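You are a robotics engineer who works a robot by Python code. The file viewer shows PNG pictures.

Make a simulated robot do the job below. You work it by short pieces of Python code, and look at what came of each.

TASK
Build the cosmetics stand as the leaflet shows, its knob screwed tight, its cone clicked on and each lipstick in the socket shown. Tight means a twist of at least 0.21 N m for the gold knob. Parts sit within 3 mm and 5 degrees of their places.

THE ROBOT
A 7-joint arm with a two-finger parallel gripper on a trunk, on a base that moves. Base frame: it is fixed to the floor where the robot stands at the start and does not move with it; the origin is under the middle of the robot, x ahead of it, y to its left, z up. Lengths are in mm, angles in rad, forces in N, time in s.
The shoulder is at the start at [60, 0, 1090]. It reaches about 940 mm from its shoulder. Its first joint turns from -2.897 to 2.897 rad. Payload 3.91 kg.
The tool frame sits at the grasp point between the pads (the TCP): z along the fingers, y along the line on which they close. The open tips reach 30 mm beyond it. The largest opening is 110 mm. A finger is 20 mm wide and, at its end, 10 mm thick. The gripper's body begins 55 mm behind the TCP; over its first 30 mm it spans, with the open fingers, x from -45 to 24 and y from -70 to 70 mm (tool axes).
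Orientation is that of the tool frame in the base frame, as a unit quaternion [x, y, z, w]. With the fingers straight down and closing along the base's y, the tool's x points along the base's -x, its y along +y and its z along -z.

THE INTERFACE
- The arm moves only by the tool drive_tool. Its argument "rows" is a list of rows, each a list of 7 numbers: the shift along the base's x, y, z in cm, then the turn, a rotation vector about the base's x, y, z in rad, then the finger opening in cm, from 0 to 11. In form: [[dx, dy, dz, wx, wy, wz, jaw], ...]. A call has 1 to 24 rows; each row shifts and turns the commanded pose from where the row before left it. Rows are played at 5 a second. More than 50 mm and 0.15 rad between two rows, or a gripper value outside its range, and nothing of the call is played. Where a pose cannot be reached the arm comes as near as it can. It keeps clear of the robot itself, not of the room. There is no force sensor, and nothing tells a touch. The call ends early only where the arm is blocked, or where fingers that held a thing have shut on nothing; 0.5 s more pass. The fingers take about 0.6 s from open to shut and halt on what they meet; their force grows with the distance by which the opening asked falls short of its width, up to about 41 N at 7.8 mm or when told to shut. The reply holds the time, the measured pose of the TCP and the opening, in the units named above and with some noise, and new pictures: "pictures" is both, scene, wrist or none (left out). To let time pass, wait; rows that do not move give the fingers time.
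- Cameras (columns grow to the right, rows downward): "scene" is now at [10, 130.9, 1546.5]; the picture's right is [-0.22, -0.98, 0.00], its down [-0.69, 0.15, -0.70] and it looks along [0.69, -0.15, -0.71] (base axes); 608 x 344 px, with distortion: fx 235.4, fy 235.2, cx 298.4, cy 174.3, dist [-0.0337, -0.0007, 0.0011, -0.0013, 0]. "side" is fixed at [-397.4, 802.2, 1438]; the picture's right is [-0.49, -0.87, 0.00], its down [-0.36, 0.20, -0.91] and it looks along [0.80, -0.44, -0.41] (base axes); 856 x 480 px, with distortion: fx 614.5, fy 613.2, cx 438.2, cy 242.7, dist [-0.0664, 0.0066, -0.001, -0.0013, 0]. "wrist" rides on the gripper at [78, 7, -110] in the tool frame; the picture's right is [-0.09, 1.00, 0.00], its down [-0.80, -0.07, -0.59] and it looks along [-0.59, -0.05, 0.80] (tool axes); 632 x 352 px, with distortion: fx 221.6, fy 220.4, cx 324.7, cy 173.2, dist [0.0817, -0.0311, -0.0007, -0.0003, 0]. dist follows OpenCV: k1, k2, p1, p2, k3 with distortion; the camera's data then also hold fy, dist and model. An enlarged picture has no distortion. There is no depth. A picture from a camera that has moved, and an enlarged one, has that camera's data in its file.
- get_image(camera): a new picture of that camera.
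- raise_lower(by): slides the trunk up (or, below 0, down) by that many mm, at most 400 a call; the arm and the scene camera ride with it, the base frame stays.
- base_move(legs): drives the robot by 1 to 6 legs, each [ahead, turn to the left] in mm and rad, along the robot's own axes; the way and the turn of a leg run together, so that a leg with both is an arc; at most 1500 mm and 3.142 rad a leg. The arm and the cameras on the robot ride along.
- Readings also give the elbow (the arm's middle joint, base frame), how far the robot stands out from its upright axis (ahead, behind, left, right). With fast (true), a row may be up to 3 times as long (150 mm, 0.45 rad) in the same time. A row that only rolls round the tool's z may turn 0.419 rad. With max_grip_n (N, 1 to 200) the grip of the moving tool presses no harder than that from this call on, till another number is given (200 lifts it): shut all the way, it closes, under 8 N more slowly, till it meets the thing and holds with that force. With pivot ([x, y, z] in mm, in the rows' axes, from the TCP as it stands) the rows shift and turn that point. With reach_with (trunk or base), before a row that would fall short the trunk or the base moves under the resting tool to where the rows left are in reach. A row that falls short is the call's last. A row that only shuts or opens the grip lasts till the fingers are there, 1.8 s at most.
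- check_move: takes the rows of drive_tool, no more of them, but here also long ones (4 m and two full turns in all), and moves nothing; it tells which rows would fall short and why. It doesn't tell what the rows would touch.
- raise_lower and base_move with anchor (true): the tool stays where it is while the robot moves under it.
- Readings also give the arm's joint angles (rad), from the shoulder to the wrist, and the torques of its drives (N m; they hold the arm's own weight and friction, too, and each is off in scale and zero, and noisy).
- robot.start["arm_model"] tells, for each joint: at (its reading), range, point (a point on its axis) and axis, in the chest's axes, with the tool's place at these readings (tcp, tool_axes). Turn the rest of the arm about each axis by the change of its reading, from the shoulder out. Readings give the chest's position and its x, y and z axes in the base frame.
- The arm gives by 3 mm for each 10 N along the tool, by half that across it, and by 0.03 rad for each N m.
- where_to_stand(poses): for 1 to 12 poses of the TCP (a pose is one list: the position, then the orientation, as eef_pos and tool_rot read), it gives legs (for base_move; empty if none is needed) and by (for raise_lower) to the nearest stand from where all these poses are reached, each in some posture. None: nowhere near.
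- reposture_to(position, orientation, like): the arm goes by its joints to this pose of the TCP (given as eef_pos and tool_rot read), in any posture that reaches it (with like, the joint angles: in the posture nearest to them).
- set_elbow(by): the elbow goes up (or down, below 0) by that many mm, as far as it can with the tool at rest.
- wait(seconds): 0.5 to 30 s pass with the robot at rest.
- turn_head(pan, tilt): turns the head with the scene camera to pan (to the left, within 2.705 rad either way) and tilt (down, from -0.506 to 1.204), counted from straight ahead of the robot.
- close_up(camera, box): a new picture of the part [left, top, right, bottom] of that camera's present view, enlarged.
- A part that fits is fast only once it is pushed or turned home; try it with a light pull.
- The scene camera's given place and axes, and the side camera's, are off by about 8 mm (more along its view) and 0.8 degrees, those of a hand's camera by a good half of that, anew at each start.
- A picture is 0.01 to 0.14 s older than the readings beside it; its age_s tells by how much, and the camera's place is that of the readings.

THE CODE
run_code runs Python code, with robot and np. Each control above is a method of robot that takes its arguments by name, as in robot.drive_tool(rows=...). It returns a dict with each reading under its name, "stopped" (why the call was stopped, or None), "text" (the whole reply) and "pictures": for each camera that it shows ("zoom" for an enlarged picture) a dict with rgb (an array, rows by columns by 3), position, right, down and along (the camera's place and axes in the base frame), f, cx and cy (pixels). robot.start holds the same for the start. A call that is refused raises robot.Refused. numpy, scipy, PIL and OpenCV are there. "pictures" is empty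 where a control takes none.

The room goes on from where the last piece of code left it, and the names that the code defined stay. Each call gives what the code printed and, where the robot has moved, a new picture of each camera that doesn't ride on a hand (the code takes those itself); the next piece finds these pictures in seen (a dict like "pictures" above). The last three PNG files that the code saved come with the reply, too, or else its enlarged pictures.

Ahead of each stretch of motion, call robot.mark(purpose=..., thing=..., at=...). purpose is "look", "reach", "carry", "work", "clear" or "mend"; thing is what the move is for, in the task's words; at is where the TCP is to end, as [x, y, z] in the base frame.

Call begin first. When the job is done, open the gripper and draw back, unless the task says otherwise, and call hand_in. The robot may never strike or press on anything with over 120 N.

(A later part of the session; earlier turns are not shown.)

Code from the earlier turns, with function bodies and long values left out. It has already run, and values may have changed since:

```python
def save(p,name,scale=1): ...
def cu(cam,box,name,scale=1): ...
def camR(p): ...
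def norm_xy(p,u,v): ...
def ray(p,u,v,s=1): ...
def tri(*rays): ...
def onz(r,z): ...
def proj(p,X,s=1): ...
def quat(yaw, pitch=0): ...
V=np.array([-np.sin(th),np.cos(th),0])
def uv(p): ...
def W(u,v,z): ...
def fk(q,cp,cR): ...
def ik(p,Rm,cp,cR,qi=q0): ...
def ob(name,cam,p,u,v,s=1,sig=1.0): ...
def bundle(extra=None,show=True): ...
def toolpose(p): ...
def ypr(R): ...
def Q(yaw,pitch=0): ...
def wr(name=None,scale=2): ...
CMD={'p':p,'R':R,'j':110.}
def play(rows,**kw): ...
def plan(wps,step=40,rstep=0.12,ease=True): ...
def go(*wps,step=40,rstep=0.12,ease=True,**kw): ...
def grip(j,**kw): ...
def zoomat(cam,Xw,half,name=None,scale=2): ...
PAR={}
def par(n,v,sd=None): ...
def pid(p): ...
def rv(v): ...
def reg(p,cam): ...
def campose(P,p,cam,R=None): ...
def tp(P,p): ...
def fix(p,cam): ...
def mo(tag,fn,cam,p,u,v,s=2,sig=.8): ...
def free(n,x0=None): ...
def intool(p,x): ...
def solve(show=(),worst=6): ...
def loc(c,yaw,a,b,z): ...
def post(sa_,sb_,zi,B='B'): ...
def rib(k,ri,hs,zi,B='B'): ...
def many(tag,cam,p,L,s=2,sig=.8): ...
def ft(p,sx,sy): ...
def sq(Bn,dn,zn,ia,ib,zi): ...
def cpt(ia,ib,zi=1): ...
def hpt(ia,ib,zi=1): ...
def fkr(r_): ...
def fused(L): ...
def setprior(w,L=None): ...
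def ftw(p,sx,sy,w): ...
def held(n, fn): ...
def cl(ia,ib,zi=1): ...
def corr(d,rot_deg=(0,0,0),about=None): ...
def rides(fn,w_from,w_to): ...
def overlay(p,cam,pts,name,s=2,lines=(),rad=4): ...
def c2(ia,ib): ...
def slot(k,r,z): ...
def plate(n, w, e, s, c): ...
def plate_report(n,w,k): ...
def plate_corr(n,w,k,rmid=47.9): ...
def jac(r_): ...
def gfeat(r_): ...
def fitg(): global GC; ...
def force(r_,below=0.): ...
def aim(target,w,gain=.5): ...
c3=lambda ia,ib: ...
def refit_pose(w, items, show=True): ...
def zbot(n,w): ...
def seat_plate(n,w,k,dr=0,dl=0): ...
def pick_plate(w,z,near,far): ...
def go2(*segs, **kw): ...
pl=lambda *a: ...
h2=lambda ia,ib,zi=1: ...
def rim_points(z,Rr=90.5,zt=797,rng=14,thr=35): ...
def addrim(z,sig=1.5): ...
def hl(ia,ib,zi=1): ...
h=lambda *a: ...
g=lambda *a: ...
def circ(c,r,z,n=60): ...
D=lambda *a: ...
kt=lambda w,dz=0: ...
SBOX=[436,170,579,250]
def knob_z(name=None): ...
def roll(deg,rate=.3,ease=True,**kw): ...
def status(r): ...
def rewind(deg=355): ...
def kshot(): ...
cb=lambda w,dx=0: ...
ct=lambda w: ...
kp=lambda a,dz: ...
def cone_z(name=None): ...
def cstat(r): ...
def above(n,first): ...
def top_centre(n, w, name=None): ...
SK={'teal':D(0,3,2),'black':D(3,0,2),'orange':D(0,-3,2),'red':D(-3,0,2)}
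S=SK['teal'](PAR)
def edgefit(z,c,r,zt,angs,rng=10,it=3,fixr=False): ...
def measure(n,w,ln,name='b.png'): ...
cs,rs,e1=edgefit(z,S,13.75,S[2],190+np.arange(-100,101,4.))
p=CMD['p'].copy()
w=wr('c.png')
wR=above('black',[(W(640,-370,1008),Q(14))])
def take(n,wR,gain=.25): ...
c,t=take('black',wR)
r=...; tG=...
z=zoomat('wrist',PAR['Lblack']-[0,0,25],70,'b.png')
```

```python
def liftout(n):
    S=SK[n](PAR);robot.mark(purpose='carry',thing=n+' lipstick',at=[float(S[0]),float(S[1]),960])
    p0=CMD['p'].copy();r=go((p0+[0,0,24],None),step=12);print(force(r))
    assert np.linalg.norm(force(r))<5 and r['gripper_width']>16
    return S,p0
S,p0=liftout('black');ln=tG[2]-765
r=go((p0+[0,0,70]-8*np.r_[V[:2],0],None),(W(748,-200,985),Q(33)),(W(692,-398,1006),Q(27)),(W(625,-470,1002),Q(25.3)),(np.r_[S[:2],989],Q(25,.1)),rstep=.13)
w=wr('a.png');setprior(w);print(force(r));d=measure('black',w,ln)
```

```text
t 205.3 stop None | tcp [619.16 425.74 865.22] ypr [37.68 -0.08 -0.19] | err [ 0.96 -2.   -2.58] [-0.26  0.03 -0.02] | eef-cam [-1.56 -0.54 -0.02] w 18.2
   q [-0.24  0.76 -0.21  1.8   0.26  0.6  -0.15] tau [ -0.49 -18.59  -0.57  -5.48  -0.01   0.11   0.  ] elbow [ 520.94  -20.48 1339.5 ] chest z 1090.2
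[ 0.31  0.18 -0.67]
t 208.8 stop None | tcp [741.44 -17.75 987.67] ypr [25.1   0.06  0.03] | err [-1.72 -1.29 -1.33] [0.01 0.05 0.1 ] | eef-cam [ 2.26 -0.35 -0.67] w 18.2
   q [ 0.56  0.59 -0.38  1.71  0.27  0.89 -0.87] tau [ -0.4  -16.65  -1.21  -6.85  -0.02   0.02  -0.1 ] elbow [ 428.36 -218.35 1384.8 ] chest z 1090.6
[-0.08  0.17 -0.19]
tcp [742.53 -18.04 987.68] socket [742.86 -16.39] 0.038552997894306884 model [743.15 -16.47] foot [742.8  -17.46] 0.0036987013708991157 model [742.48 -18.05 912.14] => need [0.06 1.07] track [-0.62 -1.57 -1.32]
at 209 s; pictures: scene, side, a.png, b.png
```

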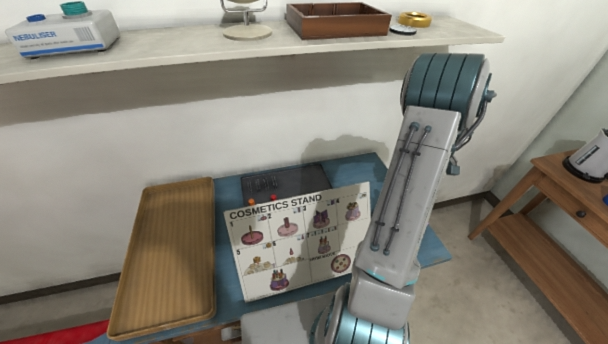

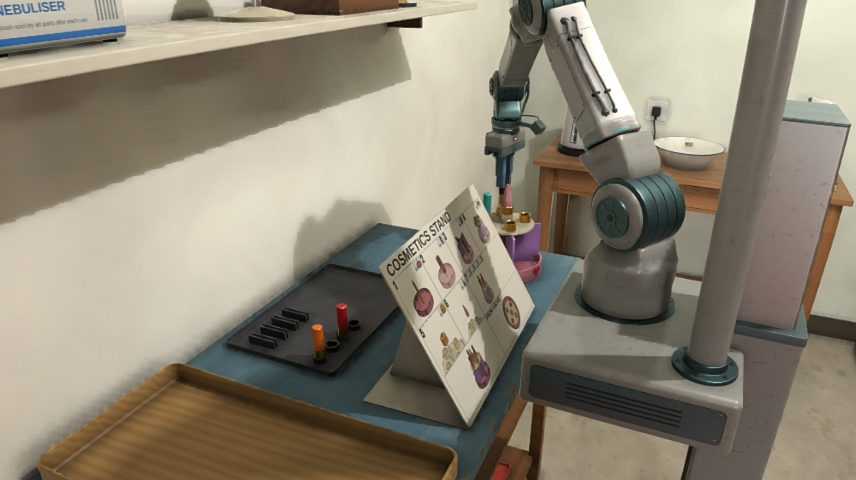

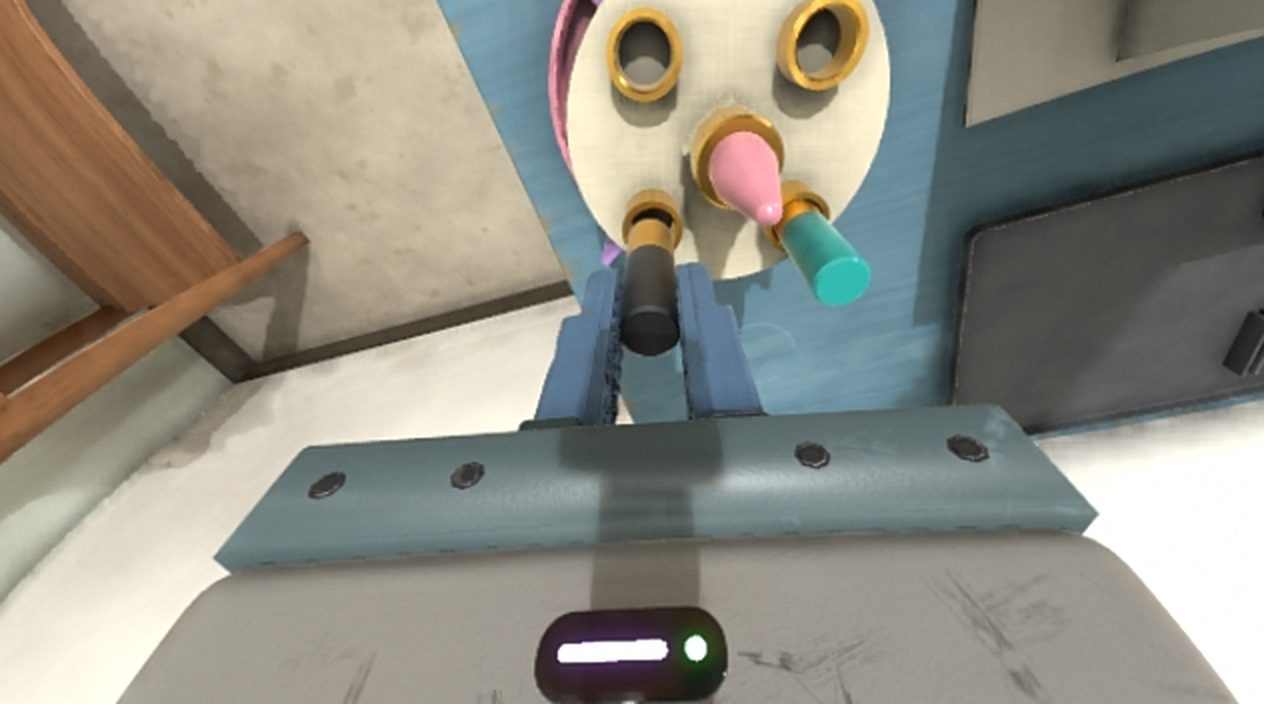

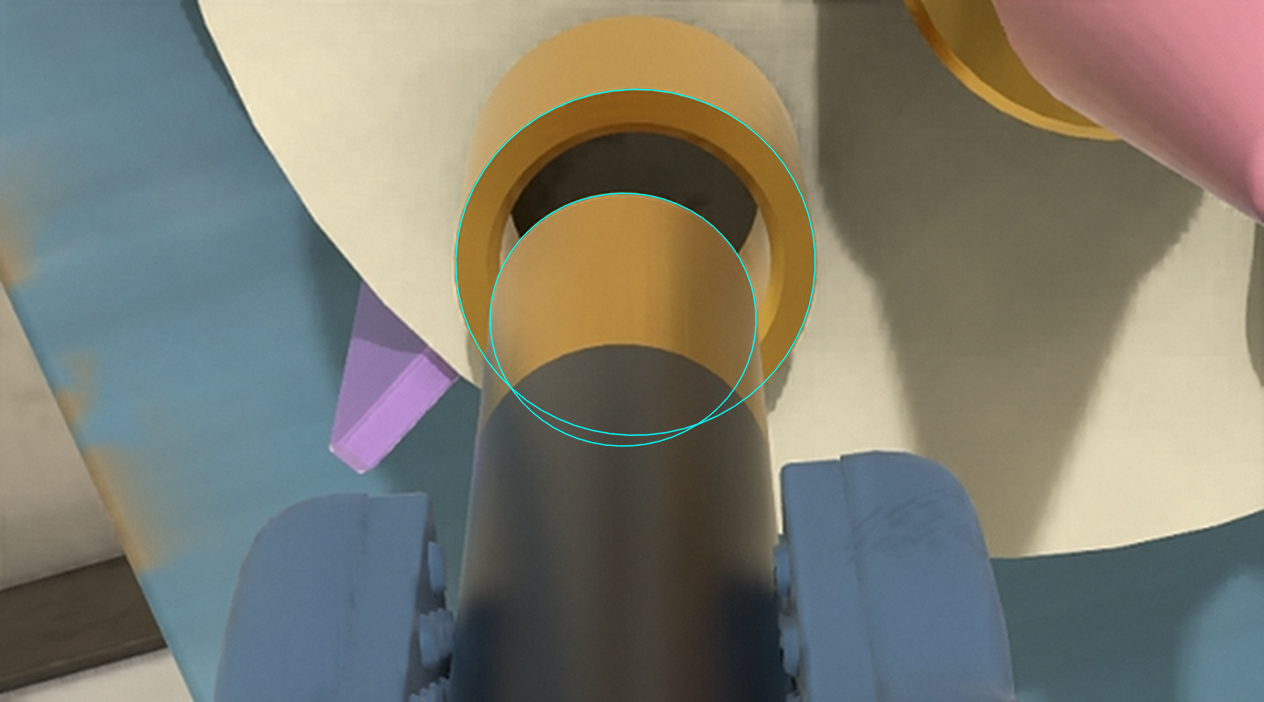

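```python
def insert(n,dxy):
    S=SK[n](PAR);p=CMD['p'].copy()
    r=go((np.r_[p[:2]+dxy,981],None),(np.r_[p[:2]+dxy*.7,883.9+ln],None),step=5)
    w=wr();setprior(w);t,R=tp(PAR,w);F=force(r,70);print('F',F,'tcp',t,'foot z',t[2]-ln)
    z=zoomat('wrist',S+[0,0,15],53,'b.png');cu('side',SBOX,'c.png');return F,t
F,t=insert('black',np.array([-.1,.3]))
```

```text
t 210.6 stop None | tcp [743.04 -16.11 960.86] ypr [25.11  0.05 -0.01] | err [-0.04  0.14 -0.07] [-0.03  0.05  0.11] | eef-cam [-0.04 -1.49 -0.76] w 18.2
   q [ 0.57  0.64 -0.36  1.73  0.29  0.83 -0.88] tau [ -0.08 -15.44  -0.99  -5.15  -0.01  -0.09  -0.05] elbow [ 438.54 -230.45 1376.5 ] chest z 1090.6
F [-0.15  0.35  4.12] tcp [742.84 -16.94 960.41] foot z 883.3803154812515
at 211 s; pictures: scene, side, b.png, c.png
```

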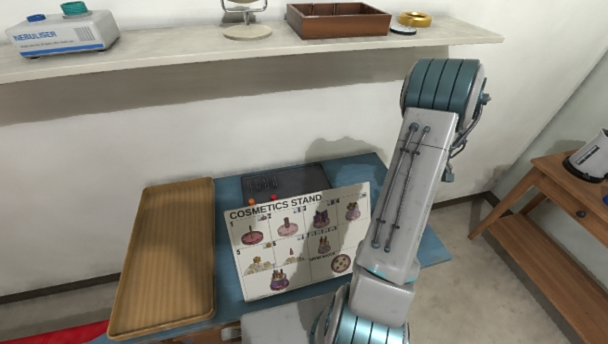

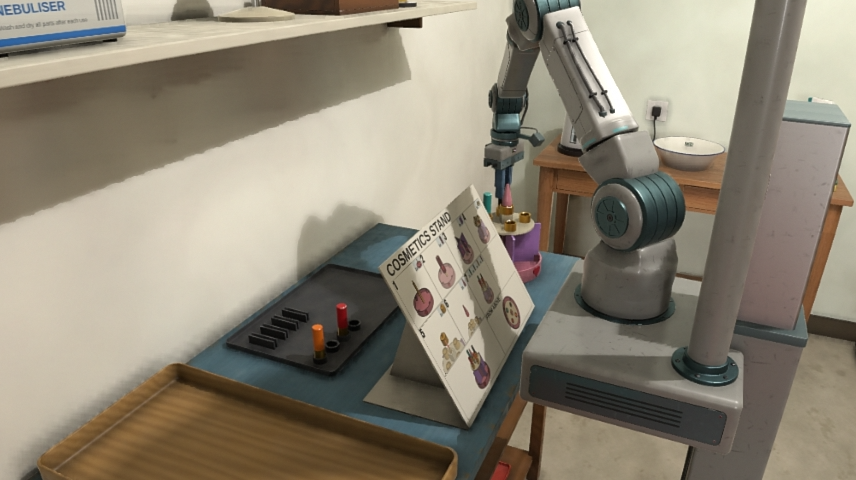

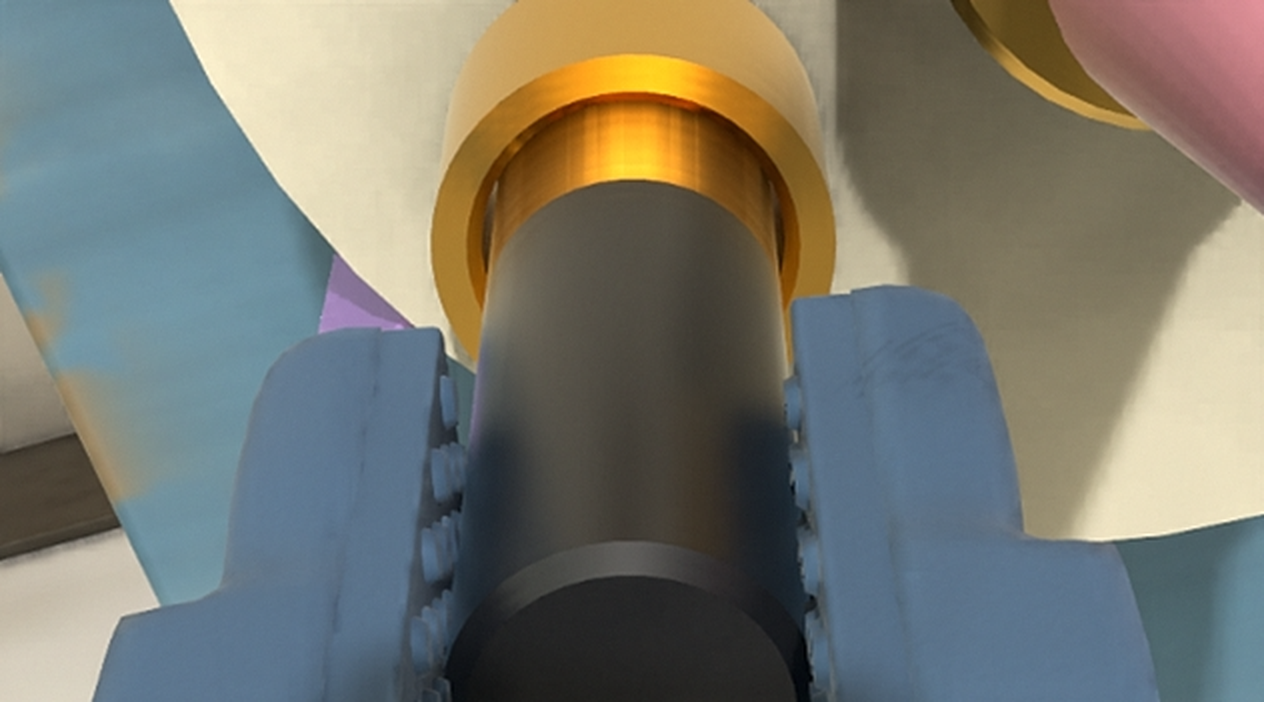

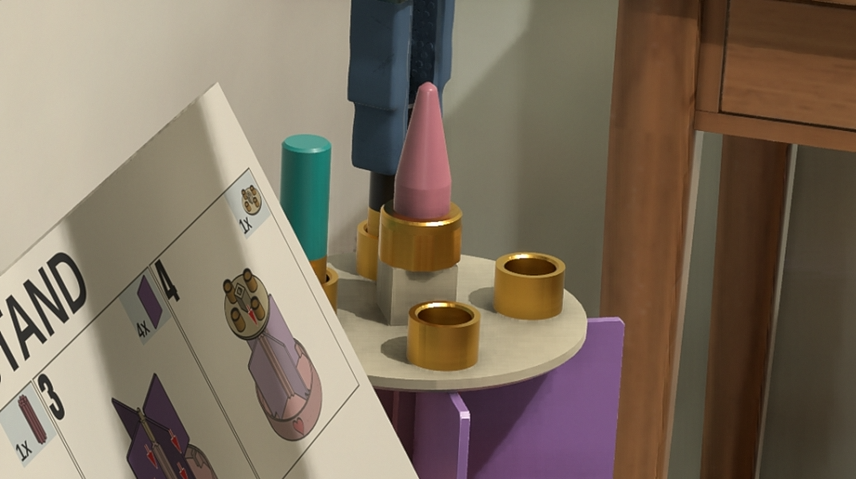

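```python
def above2(n,first):
    L=PAR['L'+n];robot.mark(purpose='reach',thing=n+' lipstick',at=[float(L[0]),float(L[1]),843]);v=uv(L)[1]
    r=go(*first,(W(752,v-55,920),Q(36.5),31),(np.r_[L[:2],878],Q(37.7,.1)),rstep=.13)
    w=wr();setprior(w);return w
def letgo(n,ztop):
    p=CMD['p'].copy();robot.mark(purpose='clear',thing=n+' lipstick',at=[float(p[0]),float(p[1]),ztop])
    grip(31);return go((np.r_[p[:2],ztop],None),step=24)
letgo('black',1004);w=wr('c.png')
wR=above2('orange',[(W(645,-435,1016),Q(26)),(W(740,-230,992),Q(31))])
z=top_centre('orange',wR,'b.png');print(tp(PAR,wR)[0]-CMD['p']);cu('scene',[345,177,465,247],'a.png',2);
```

```text
t 211.2 stop None | tcp [742.69 -16.96 959.38] ypr [25.18  0.05 -0.09] | err [-0.4  -0.7  -1.55] [-0.1   0.01  0.18] | eef-cam [ 0.41  0.26 -1.88] w 31.1
   q [ 0.57  0.64 -0.36  1.74  0.29  0.82 -0.88] tau [  0.55 -17.58  -0.86  -6.28   0.06   0.01  -0.1 ] elbow [ 438.54 -230.45 1376.5 ] chest z 1090.5
t 212.0 stop None | tcp [ 742.67  -16.02 1001.83] ypr [25.07  0.02 -0.09] | err [-0.42  0.23 -2.17] [-0.12  0.04  0.07] | eef-cam [ 0.23 -1.28  0.07] w 31.1
   q [ 0.55  0.57 -0.38  1.71  0.26  0.92 -0.85] tau [  0.05 -17.15  -1.4   -6.01  -0.09   0.09  -0.09] elbow [ 425.8  -213.23 1393.1 ] chest z 1090.5
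t 216.1 stop None | tcp [540.38 526.6  876.73] ypr [37.6   0.09 -0.02] | err [-0.75 -0.36 -1.27] [-0.02 -0.01 -0.1 ] | eef-cam [-0.38  0.7   0.17] w 31.1
   q [-0.49  0.78 -0.23  1.72  0.26  0.67  0.09] tau [ -0.59 -19.06  -0.98  -5.27   0.03  -0.07  -0.11] elbow [ 508.34   47.41 1336.7 ] chest z 1090.0
[-1.01 -0.36 -1.02]
at 216 s; pictures: scene, side, c.png, b.png, a.png
```

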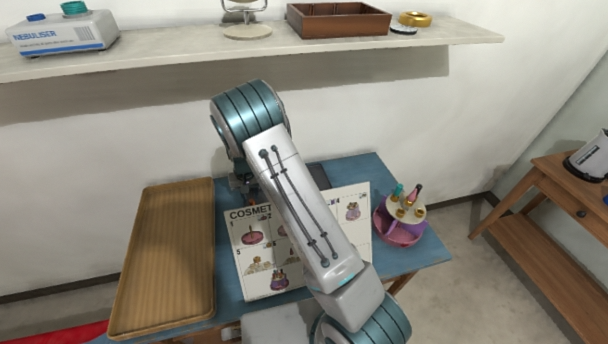

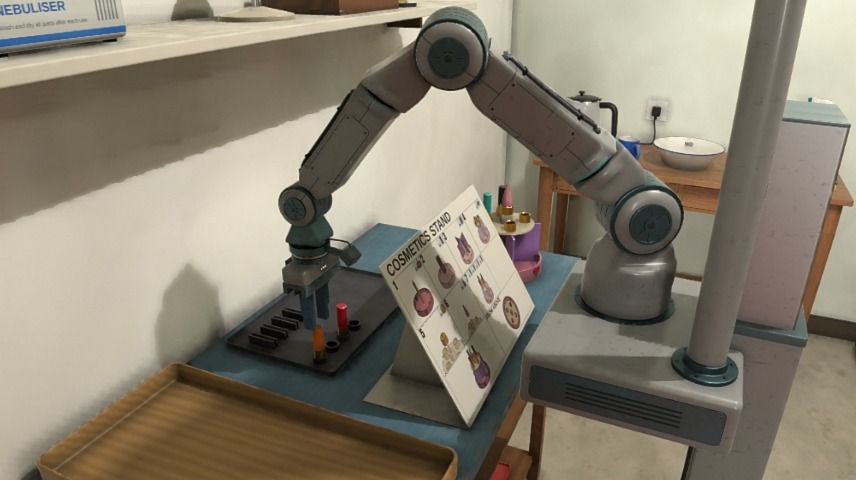

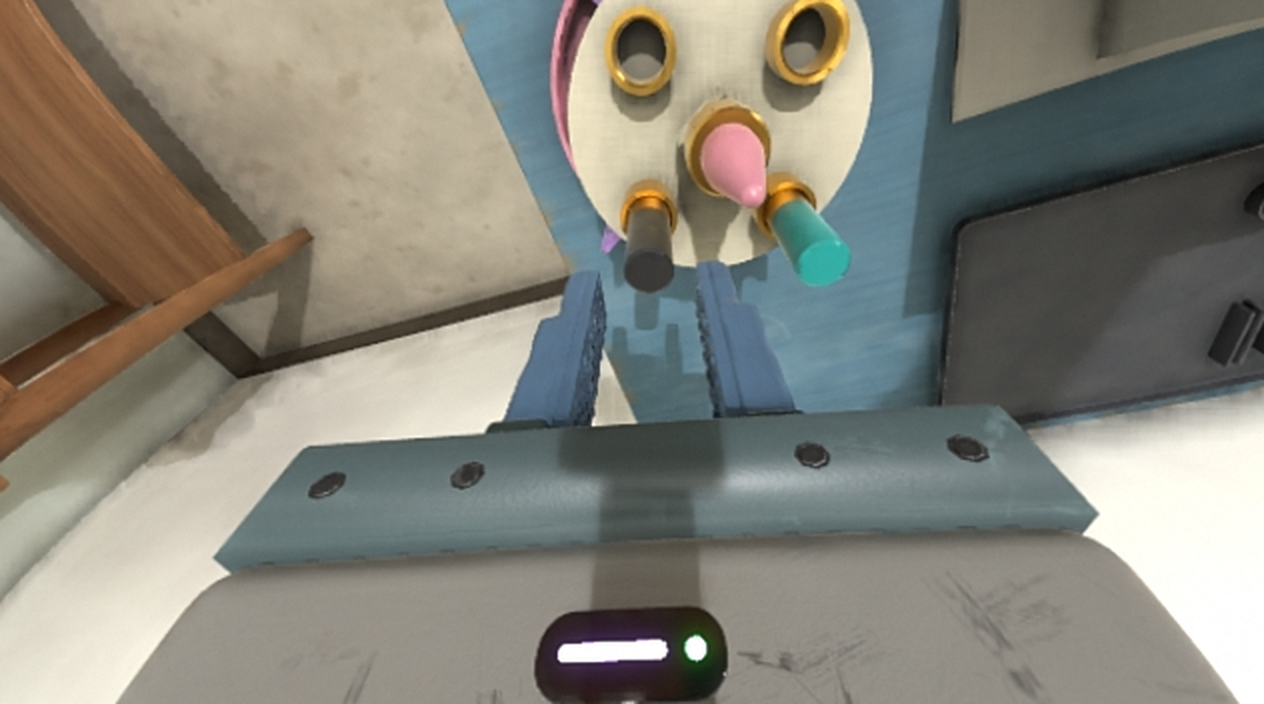

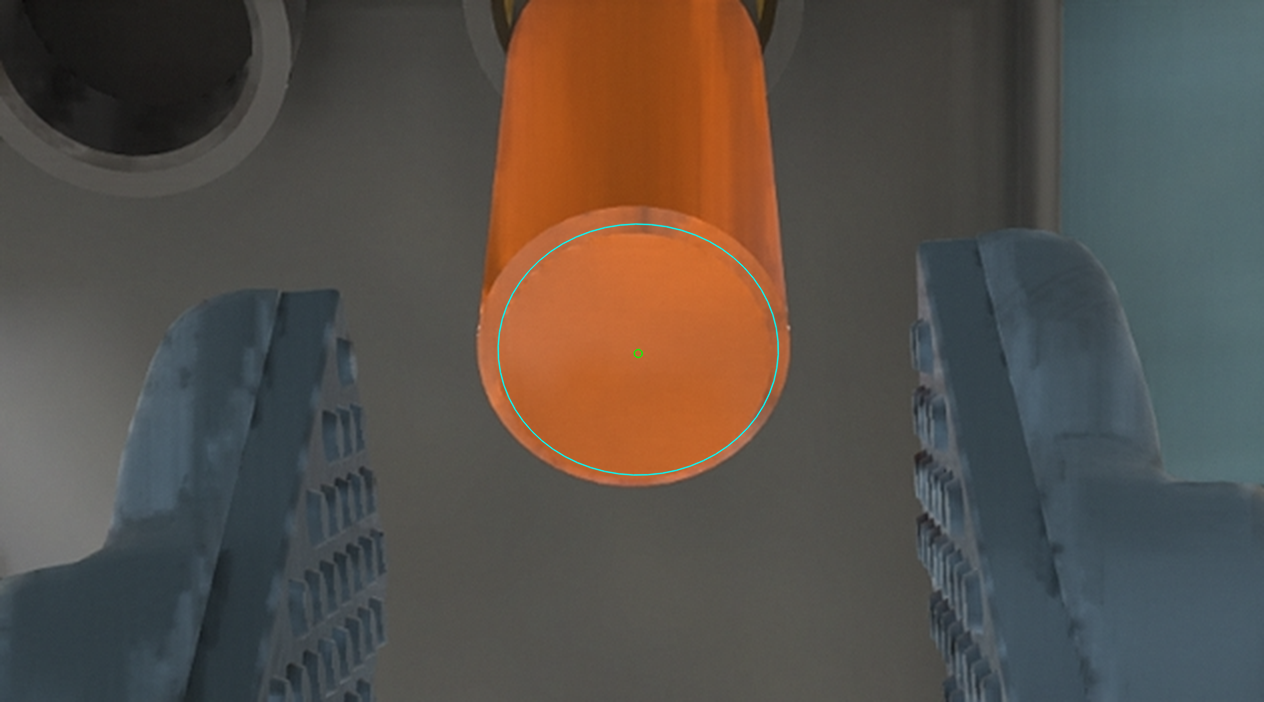

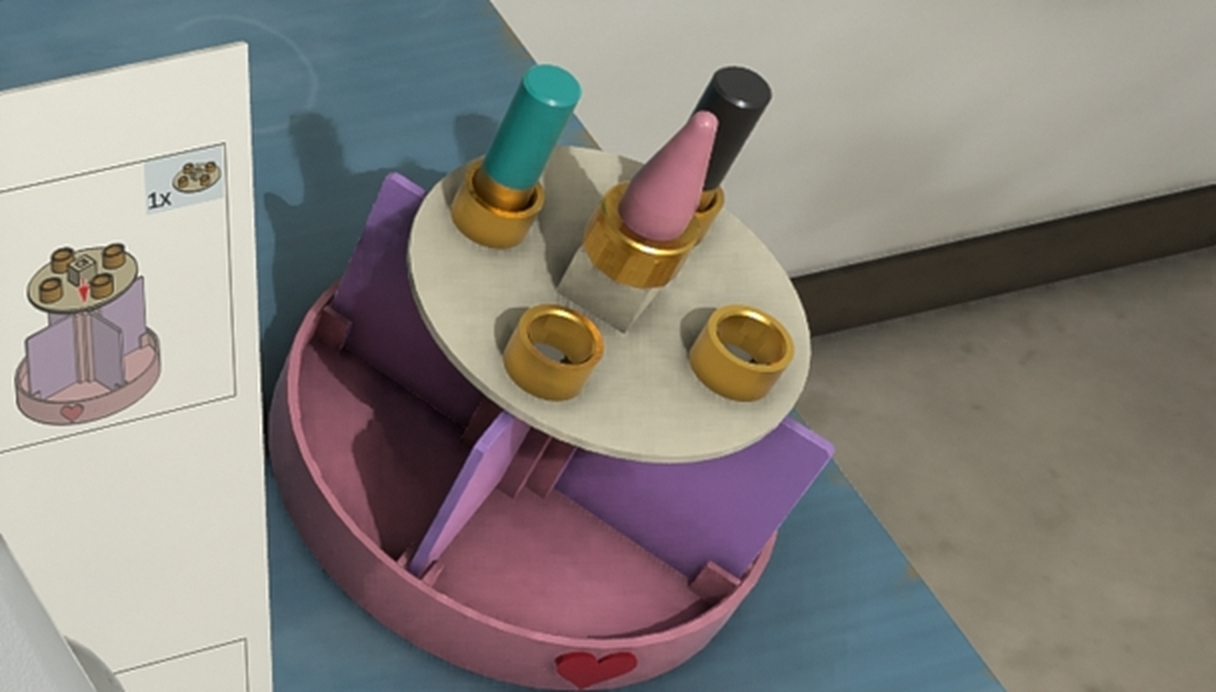

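```python
c,t=take('orange',wR)
if np.linalg.norm(t[:2]-c)<2.2:
    r=grip(0,max_grip_n=18);wG=wr();setprior(wG);tG=tp(PAR,wG)[0];print(tG,force(r))
z=zoomat('wrist',PAR['Lorange']-[0,0,25],70,'b.png')
S=SK['orange'](PAR);p0=CMD['p'].copy()
path=[(p0+[0,0,92],None),(W(748,-130,992),Q(29)),(W(660,-340,1064),Q(17)),(W(555,-434,1084),Q(10)),(np.r_[S[:2],1050],Q(8,.1)),(np.r_[S[:2],989],Q(8,.1))]
def clearance(path,obs):
    rows,pp,rr,jj=plan(path,4,.02,False)
    for nm,c_,rad,top in obs:
        dr=np.clip(np.hypot(*(pp[:,:2]-c_[:2]).T)-rad-9.7,0,None);dz=np.clip(pp[:,2]-79-top,0,None);print(nm,np.hypot(dr,dz).min())
OBS=[('cone',np.array([700.3,.5]),11,978)]+[(n,SK[n](PAR),9.7,956) for n in('teal','black')]
clearance(path,OBS)
```

```text
top [541.88 527.26] 8.807723429883213 0.12927699122520764 model [541.13 526.96 838.5 ]
t 217.3 stop None | tcp [540.42 525.52 841.52] ypr [37.59  0.16 -0.05] | err [-1.33 -1.68 -2.28] [-0.01 -0.08 -0.11] | eef-cam [ 0.68 -0.22  0.28] w 31.1
   q [-0.47  0.85 -0.21  1.72  0.27  0.6   0.08] tau [  0.1  -19.12  -1.04  -4.97  -0.03  -0.05  -0.13] elbow [ 523.3    48.52 1316.2 ] chest z 1090.1
[540.65 525.21 841.91] [-0.85 -1.9 ] [-0.56  0.37  0.99]
t 218.3 stop None | tcp [539.68 527.55 842.03] ypr [37.55  0.16 -0.07] | err [-2.08  0.35 -1.77] [-0.02 -0.09 -0.15] | eef-cam [ 1.52 -1.75 -0.73] w 18.6
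   q [-0.47  0.85 -0.21  1.72  0.27  0.6   0.08] tau [ -0.99 -19.43  -0.96  -5.29   0.03   0.    -0.07] elbow [ 523.3    48.52 1316.2 ] chest z 1090.1
[540.71 526.21 841.74] [ 0.04 -0.05  0.15]
cone 15.973369376889034
teal 43.69238512515291
black 45.68651165722969
at 218 s; pictures: scene, side, b.png
```

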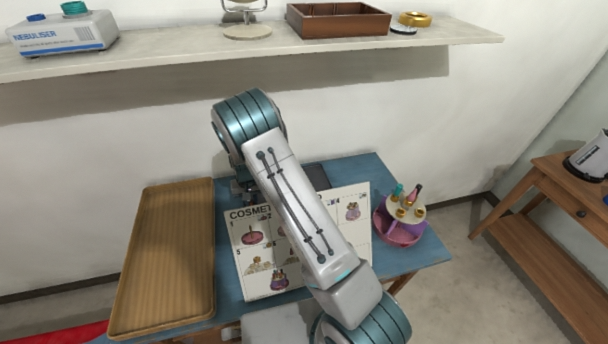

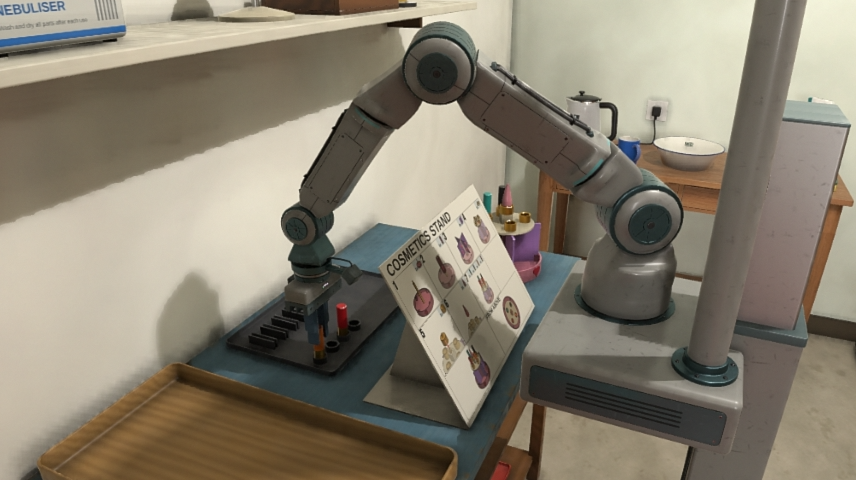

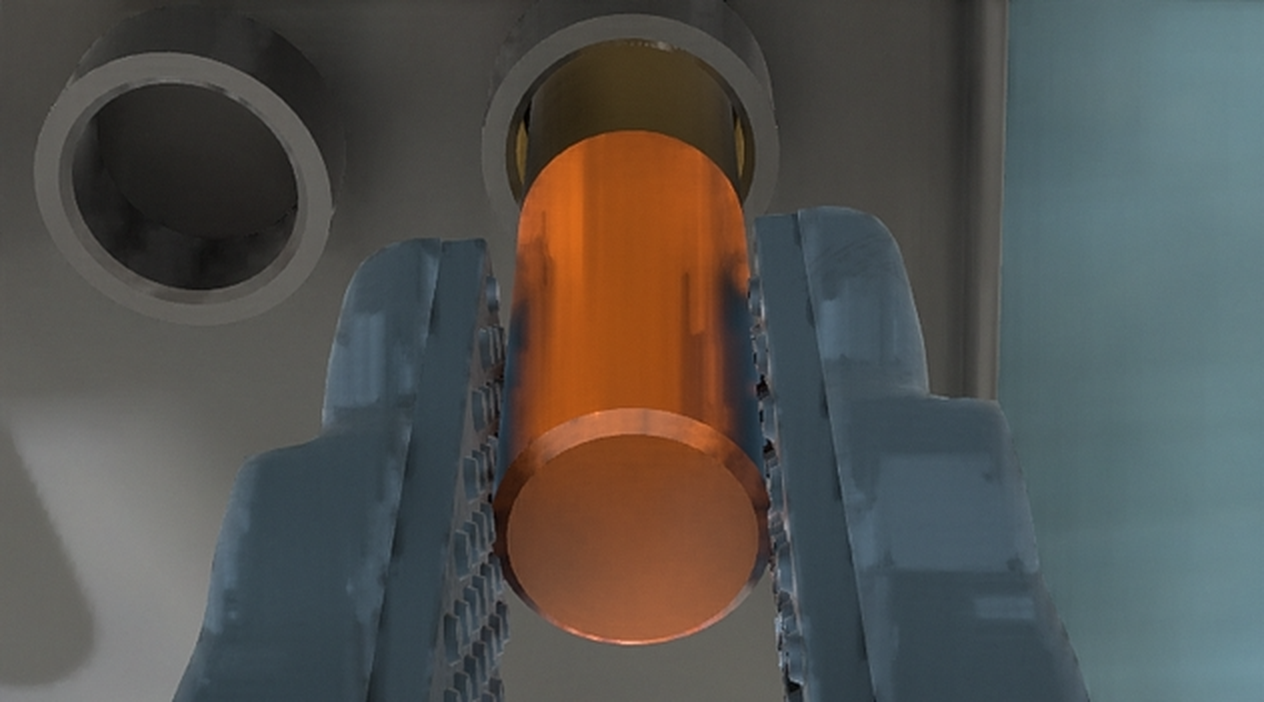

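```python
ax,pt,x=jac(r);print([ (uv(p*1e3)).round(0) for p in pt], uv(x*1e3))
rows,pp,rr,jj=plan(path,40,.13,True)
h=(pt[5][2]-x[2])*1e3
for p in pp:
    a=uv(p);print(a.round(0), round(np.hypot(max(737-a[0],0),max(1345-(a[2]+h),0))))
print(robot.check_move(rows=[[float(x) for x in a] for a in rows[:24]])['text'])
```

```text
[array([237., -70., 930.]), array([ 237.,  -70., 1090.]), array([ 315.,  -35., 1166.]), array([ 522.,   50., 1314.]), array([ 615.,   66., 1242.]), array([ 750.,   73., 1047.]), array([750.,  73., 977.])] [750.75  73.11 841.84]
[752.  74. 844.] 296
[752.  74. 859.] 281
[752.  74. 890.] 250
[752.  74. 928.] 212
[754.  52. 955.] 185
[756.  15. 965.] 175
[757. -23. 971.] 169
[756. -61. 977.] 163
[754. -98. 984.] 156
[ 747. -135.  994.] 146
[ 737. -170. 1006.] 134
[ 727. -205. 1018.] 122
[ 715. -239. 1031.] 111
[ 701. -272. 1043.] 104
[ 684. -305. 1054.] 101
[ 663. -336. 1063.] 107
[ 638. -364. 1070.] 121
[ 611. -390. 1077.] 141
[ 581. -414. 1082.] 166
[ 551. -437. 1084.] 195
[ 520. -453. 1068.] 229
[ 508. -459. 1035.] 252
[ 508. -459. 1004.] 266
[ 508. -459.  989.] 274
every row is in reach
at 218 s; pictures: scene, side
```

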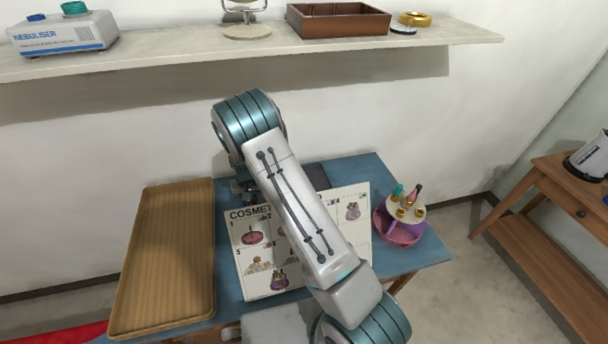

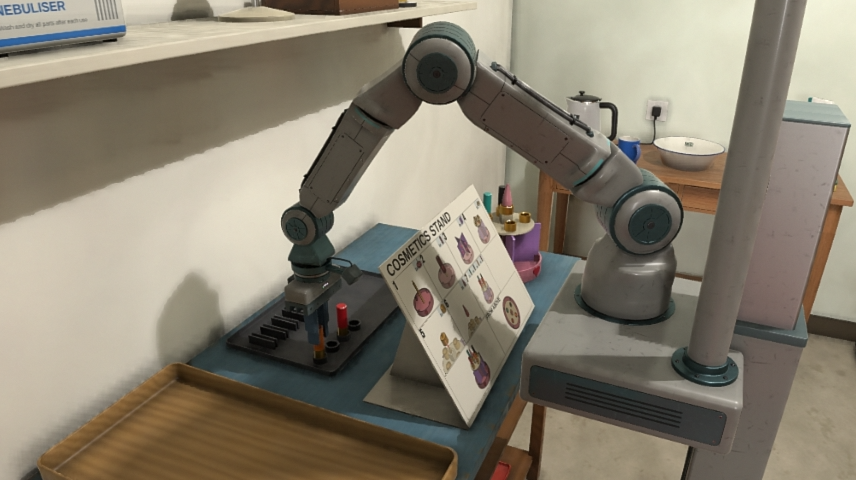

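```python
S,p0=liftout('orange');ln=tG[2]-765;T=S[:2]-[.9,-.3]
path=[(p0+[0,0,92],None),(W(738,-130,988),Q(29)),(W(650,-340,1062),Q(17)),(W(555,-434,1084),Q(10)),(np.r_[T,1052],Q(8,.1)),(np.r_[T,989],Q(8,.1))]
print(len(plan(path,40,.13)[0]))
r=go(*path,rstep=.13)
w=wr('a.png');setprior(w);print(force(r));d=measure('orange',w,ln)
```

```text
t 219.2 stop None | tcp [540.08 526.82 865.57] ypr [37.59  0.2   0.04] | err [-1.67 -0.38 -2.23] [ 0.1  -0.06 -0.11] | eef-cam [ 0.12 -1.12  0.13] w 18.6
   q [-0.48  0.8  -0.22  1.72  0.26  0.64  0.09] tau [ -0.21 -18.46  -0.48  -5.53   0.04   0.15  -0.01] elbow [ 510.14   47.26 1328.3 ] chest z 1090.0
[0.42 0.17 0.57]
22
t 224.1 stop None | tcp [680.49 -41.59 985.06] ypr [ 8.23  0.09 -0.27] | err [-1.89  0.1  -3.94] [-0.27 -0.03  0.23] | eef-cam [ 0.31 -0.81  0.24] w 18.6
   q [ 0.5   0.51 -0.52  1.92  0.34  0.8  -0.73] tau [ -0.51 -15.4   -1.32  -5.68  -0.08   0.09  -0.05] elbow [ 410.75 -196.49 1405.1 ] chest z 1090.8
[ 0.85 -0.03 -0.67]
tcp [680.64 -42.52 985.44] socket [683.24 -42.22] 0.03872907001787773 model [683.28 -41.99] foot [681.4  -42.66] 0.0021013625183829987 model [680.74 -42.81 910.2 ] => need [1.84 0.44] track [-1.74 -0.83 -3.56]
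at 224 s; pictures: scene, side, a.png, b.png
```

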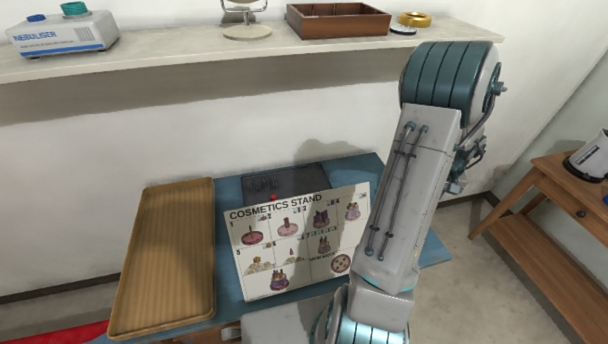

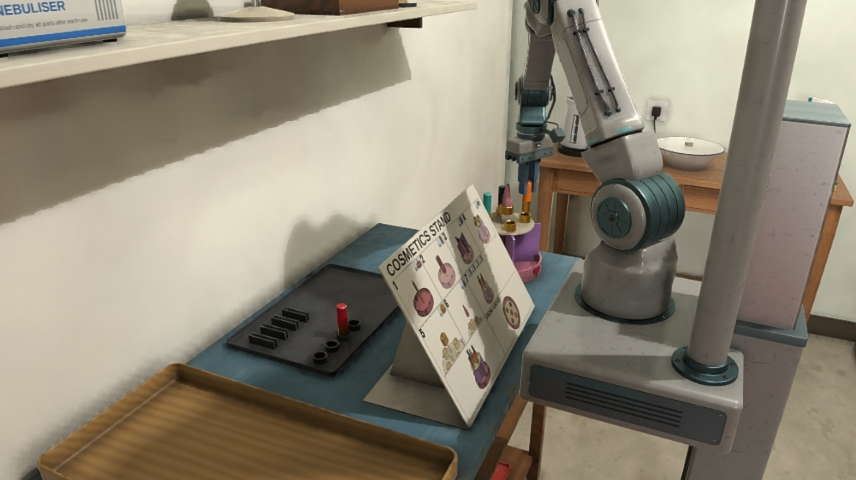

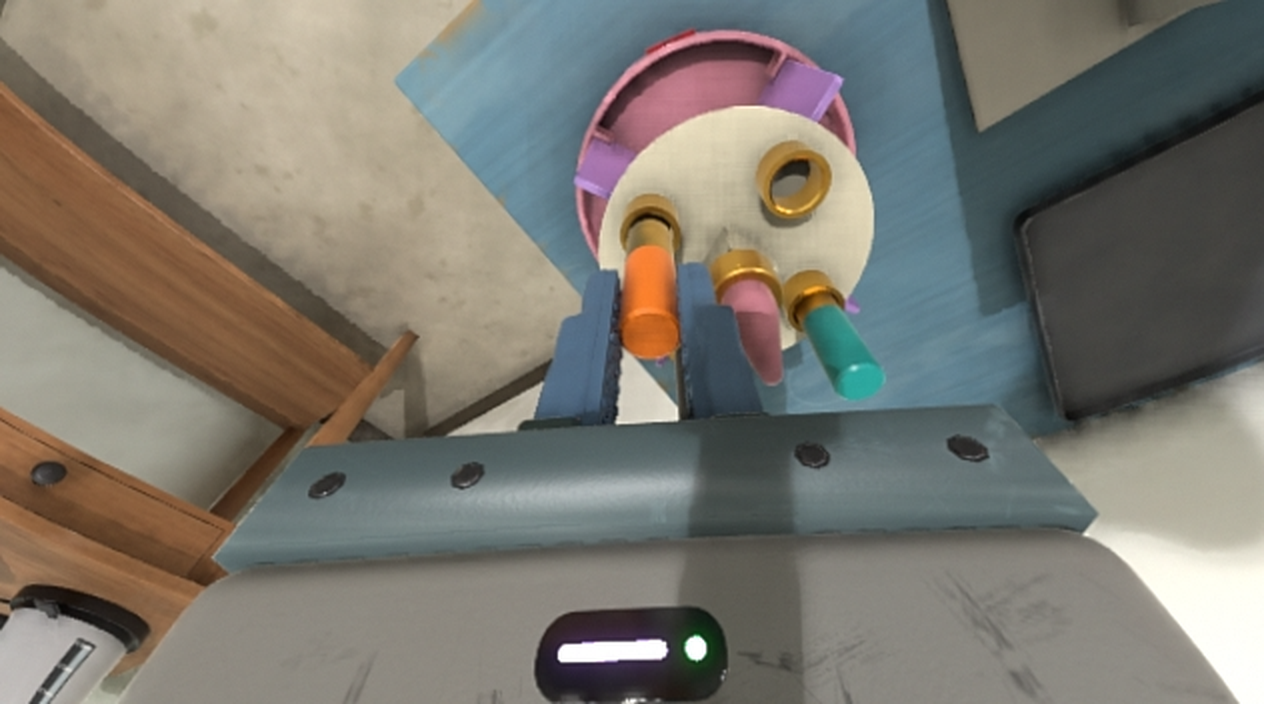

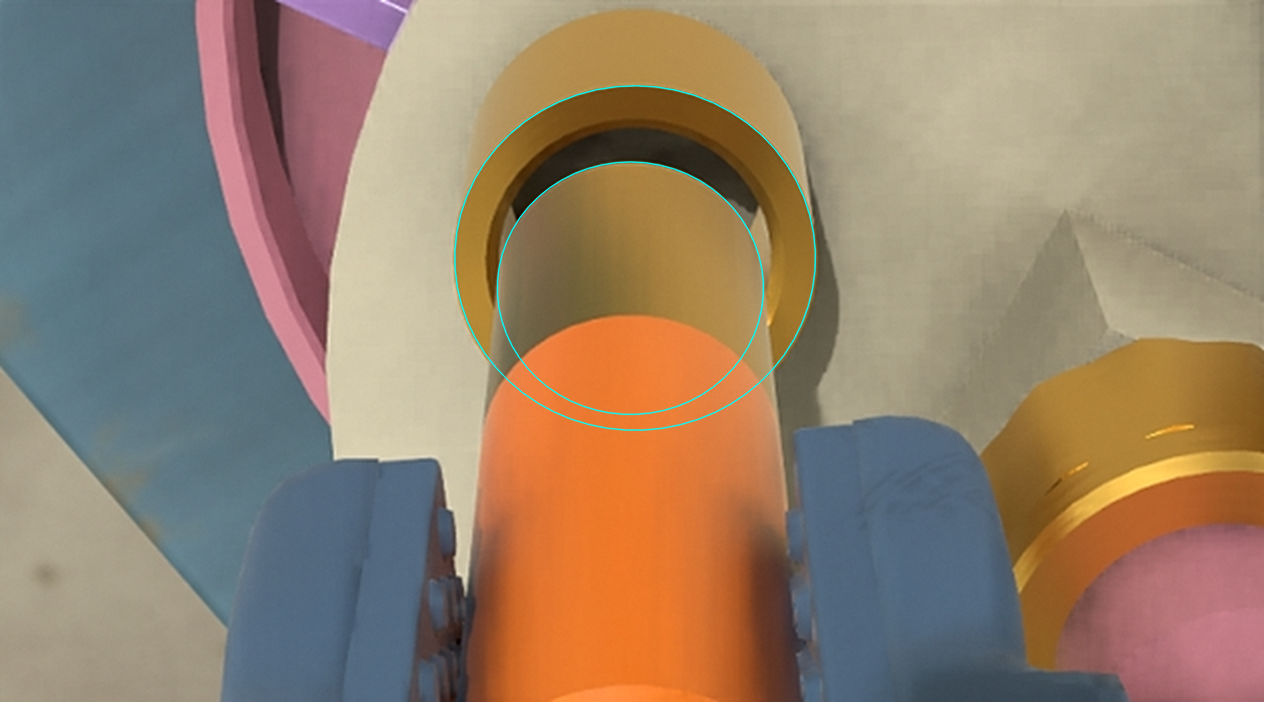

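```python
F,t=insert('orange',np.array([1.2,.1]))
```

```text
t 225.8 stop None | tcp [682.78 -41.18 959.68] ypr [ 8.31  0.26 -0.14] | err [-0.44  0.43 -0.96] [-0.11 -0.18  0.31] | eef-cam [-0.58 -2.12  0.12] w 18.6
   q [ 0.52  0.55 -0.49  1.93  0.37  0.75 -0.75] tau [  0.78 -13.97  -1.01  -4.96   0.02  -0.17  -0.12] elbow [ 418.39 -209.37 1395.5 ] chest z 1090.5
F [-0.35  0.51  3.91] tcp [682.83 -42.66 959.61] foot z 882.874146850408
at 226 s; pictures: scene, side, b.png, c.png
```

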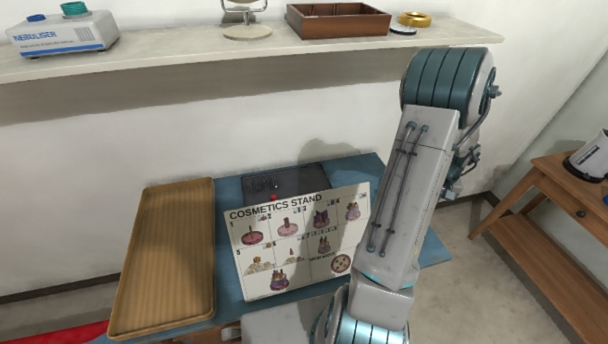

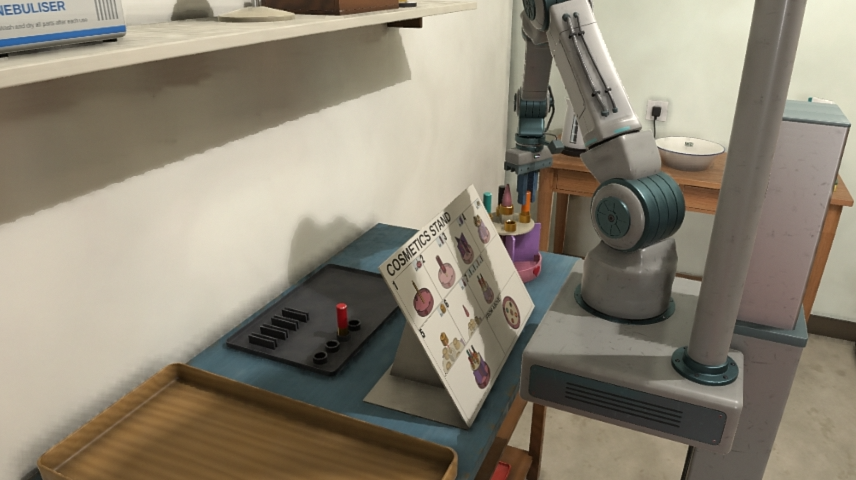

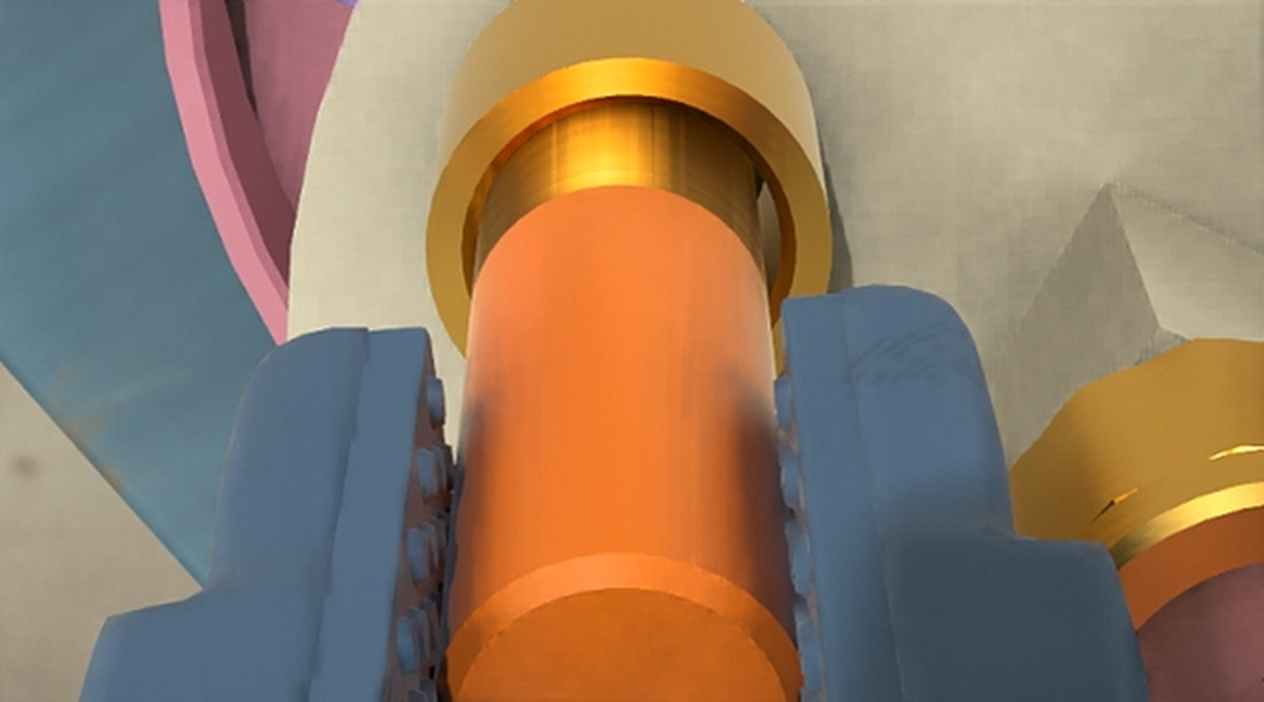

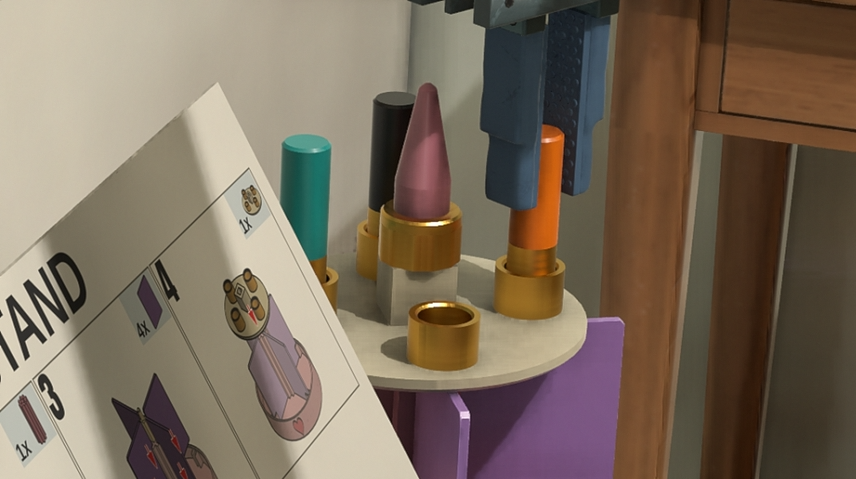

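```python
letgo('orange',1030);w=wr('c.png')
wR=above2('red',[(W(590,-415,1040),Q(13)),(W(675,-335,1028),Q(20)),(W(738,-205,985),Q(28))])
z=top_centre('red',wR,'b.png');print(tp(PAR,wR)[0]-CMD['p']);cu('scene',[345,177,465,247],'a.png',2);
```

```text
t 226.6 stop None | tcp [682.66 -41.74 959.86] ypr [ 8.27  0.25 -0.14] | err [-0.56 -0.13 -0.78] [-0.12 -0.17  0.27] | eef-cam [ 0.64 -1.36 -0.56] w 31.4
   q [ 0.53  0.56 -0.49  1.93  0.37  0.74 -0.75] tau [ -0.07 -15.8   -1.16  -5.9   -0.06   0.13  -0.07] elbow [ 418.08 -209.76 1397.1 ] chest z 1090.4
t 228.0 stop None | tcp [ 684.25  -39.88 1028.07] ypr [ 8.16  0.19 -0.12] | err [ 1.03  1.74 -1.93] [-0.11 -0.11  0.16] | eef-cam [-0.95 -1.62  0.03] w 31.4
   q [ 0.48  0.44 -0.55  1.87  0.29  0.9  -0.68] tau [  0.02 -13.27  -1.12  -6.65   0.     0.13  -0.04] elbow [ 393.86 -184.16 1421.5 ] chest z 1090.4
t 231.9 stop None | tcp [591.79 459.06 876.89] ypr [37.52 -0.23 -0.06] | err [-0.59 -1.49 -1.11] [-0.25  0.23 -0.18] | eef-cam [ 0.11 -0.26 -1.49] w 31.4
   q [-0.36  0.76 -0.26  1.79  0.3   0.64 -0.11] tau [  0.32 -18.94  -0.86  -5.11   0.08  -0.05  -0.08] elbow [ 512.79    9.7  1341.9 ] chest z 1089.7
[-0.32 -1.43 -2.11]
at 232 s; pictures: scene, side, c.png, b.png, a.png
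```

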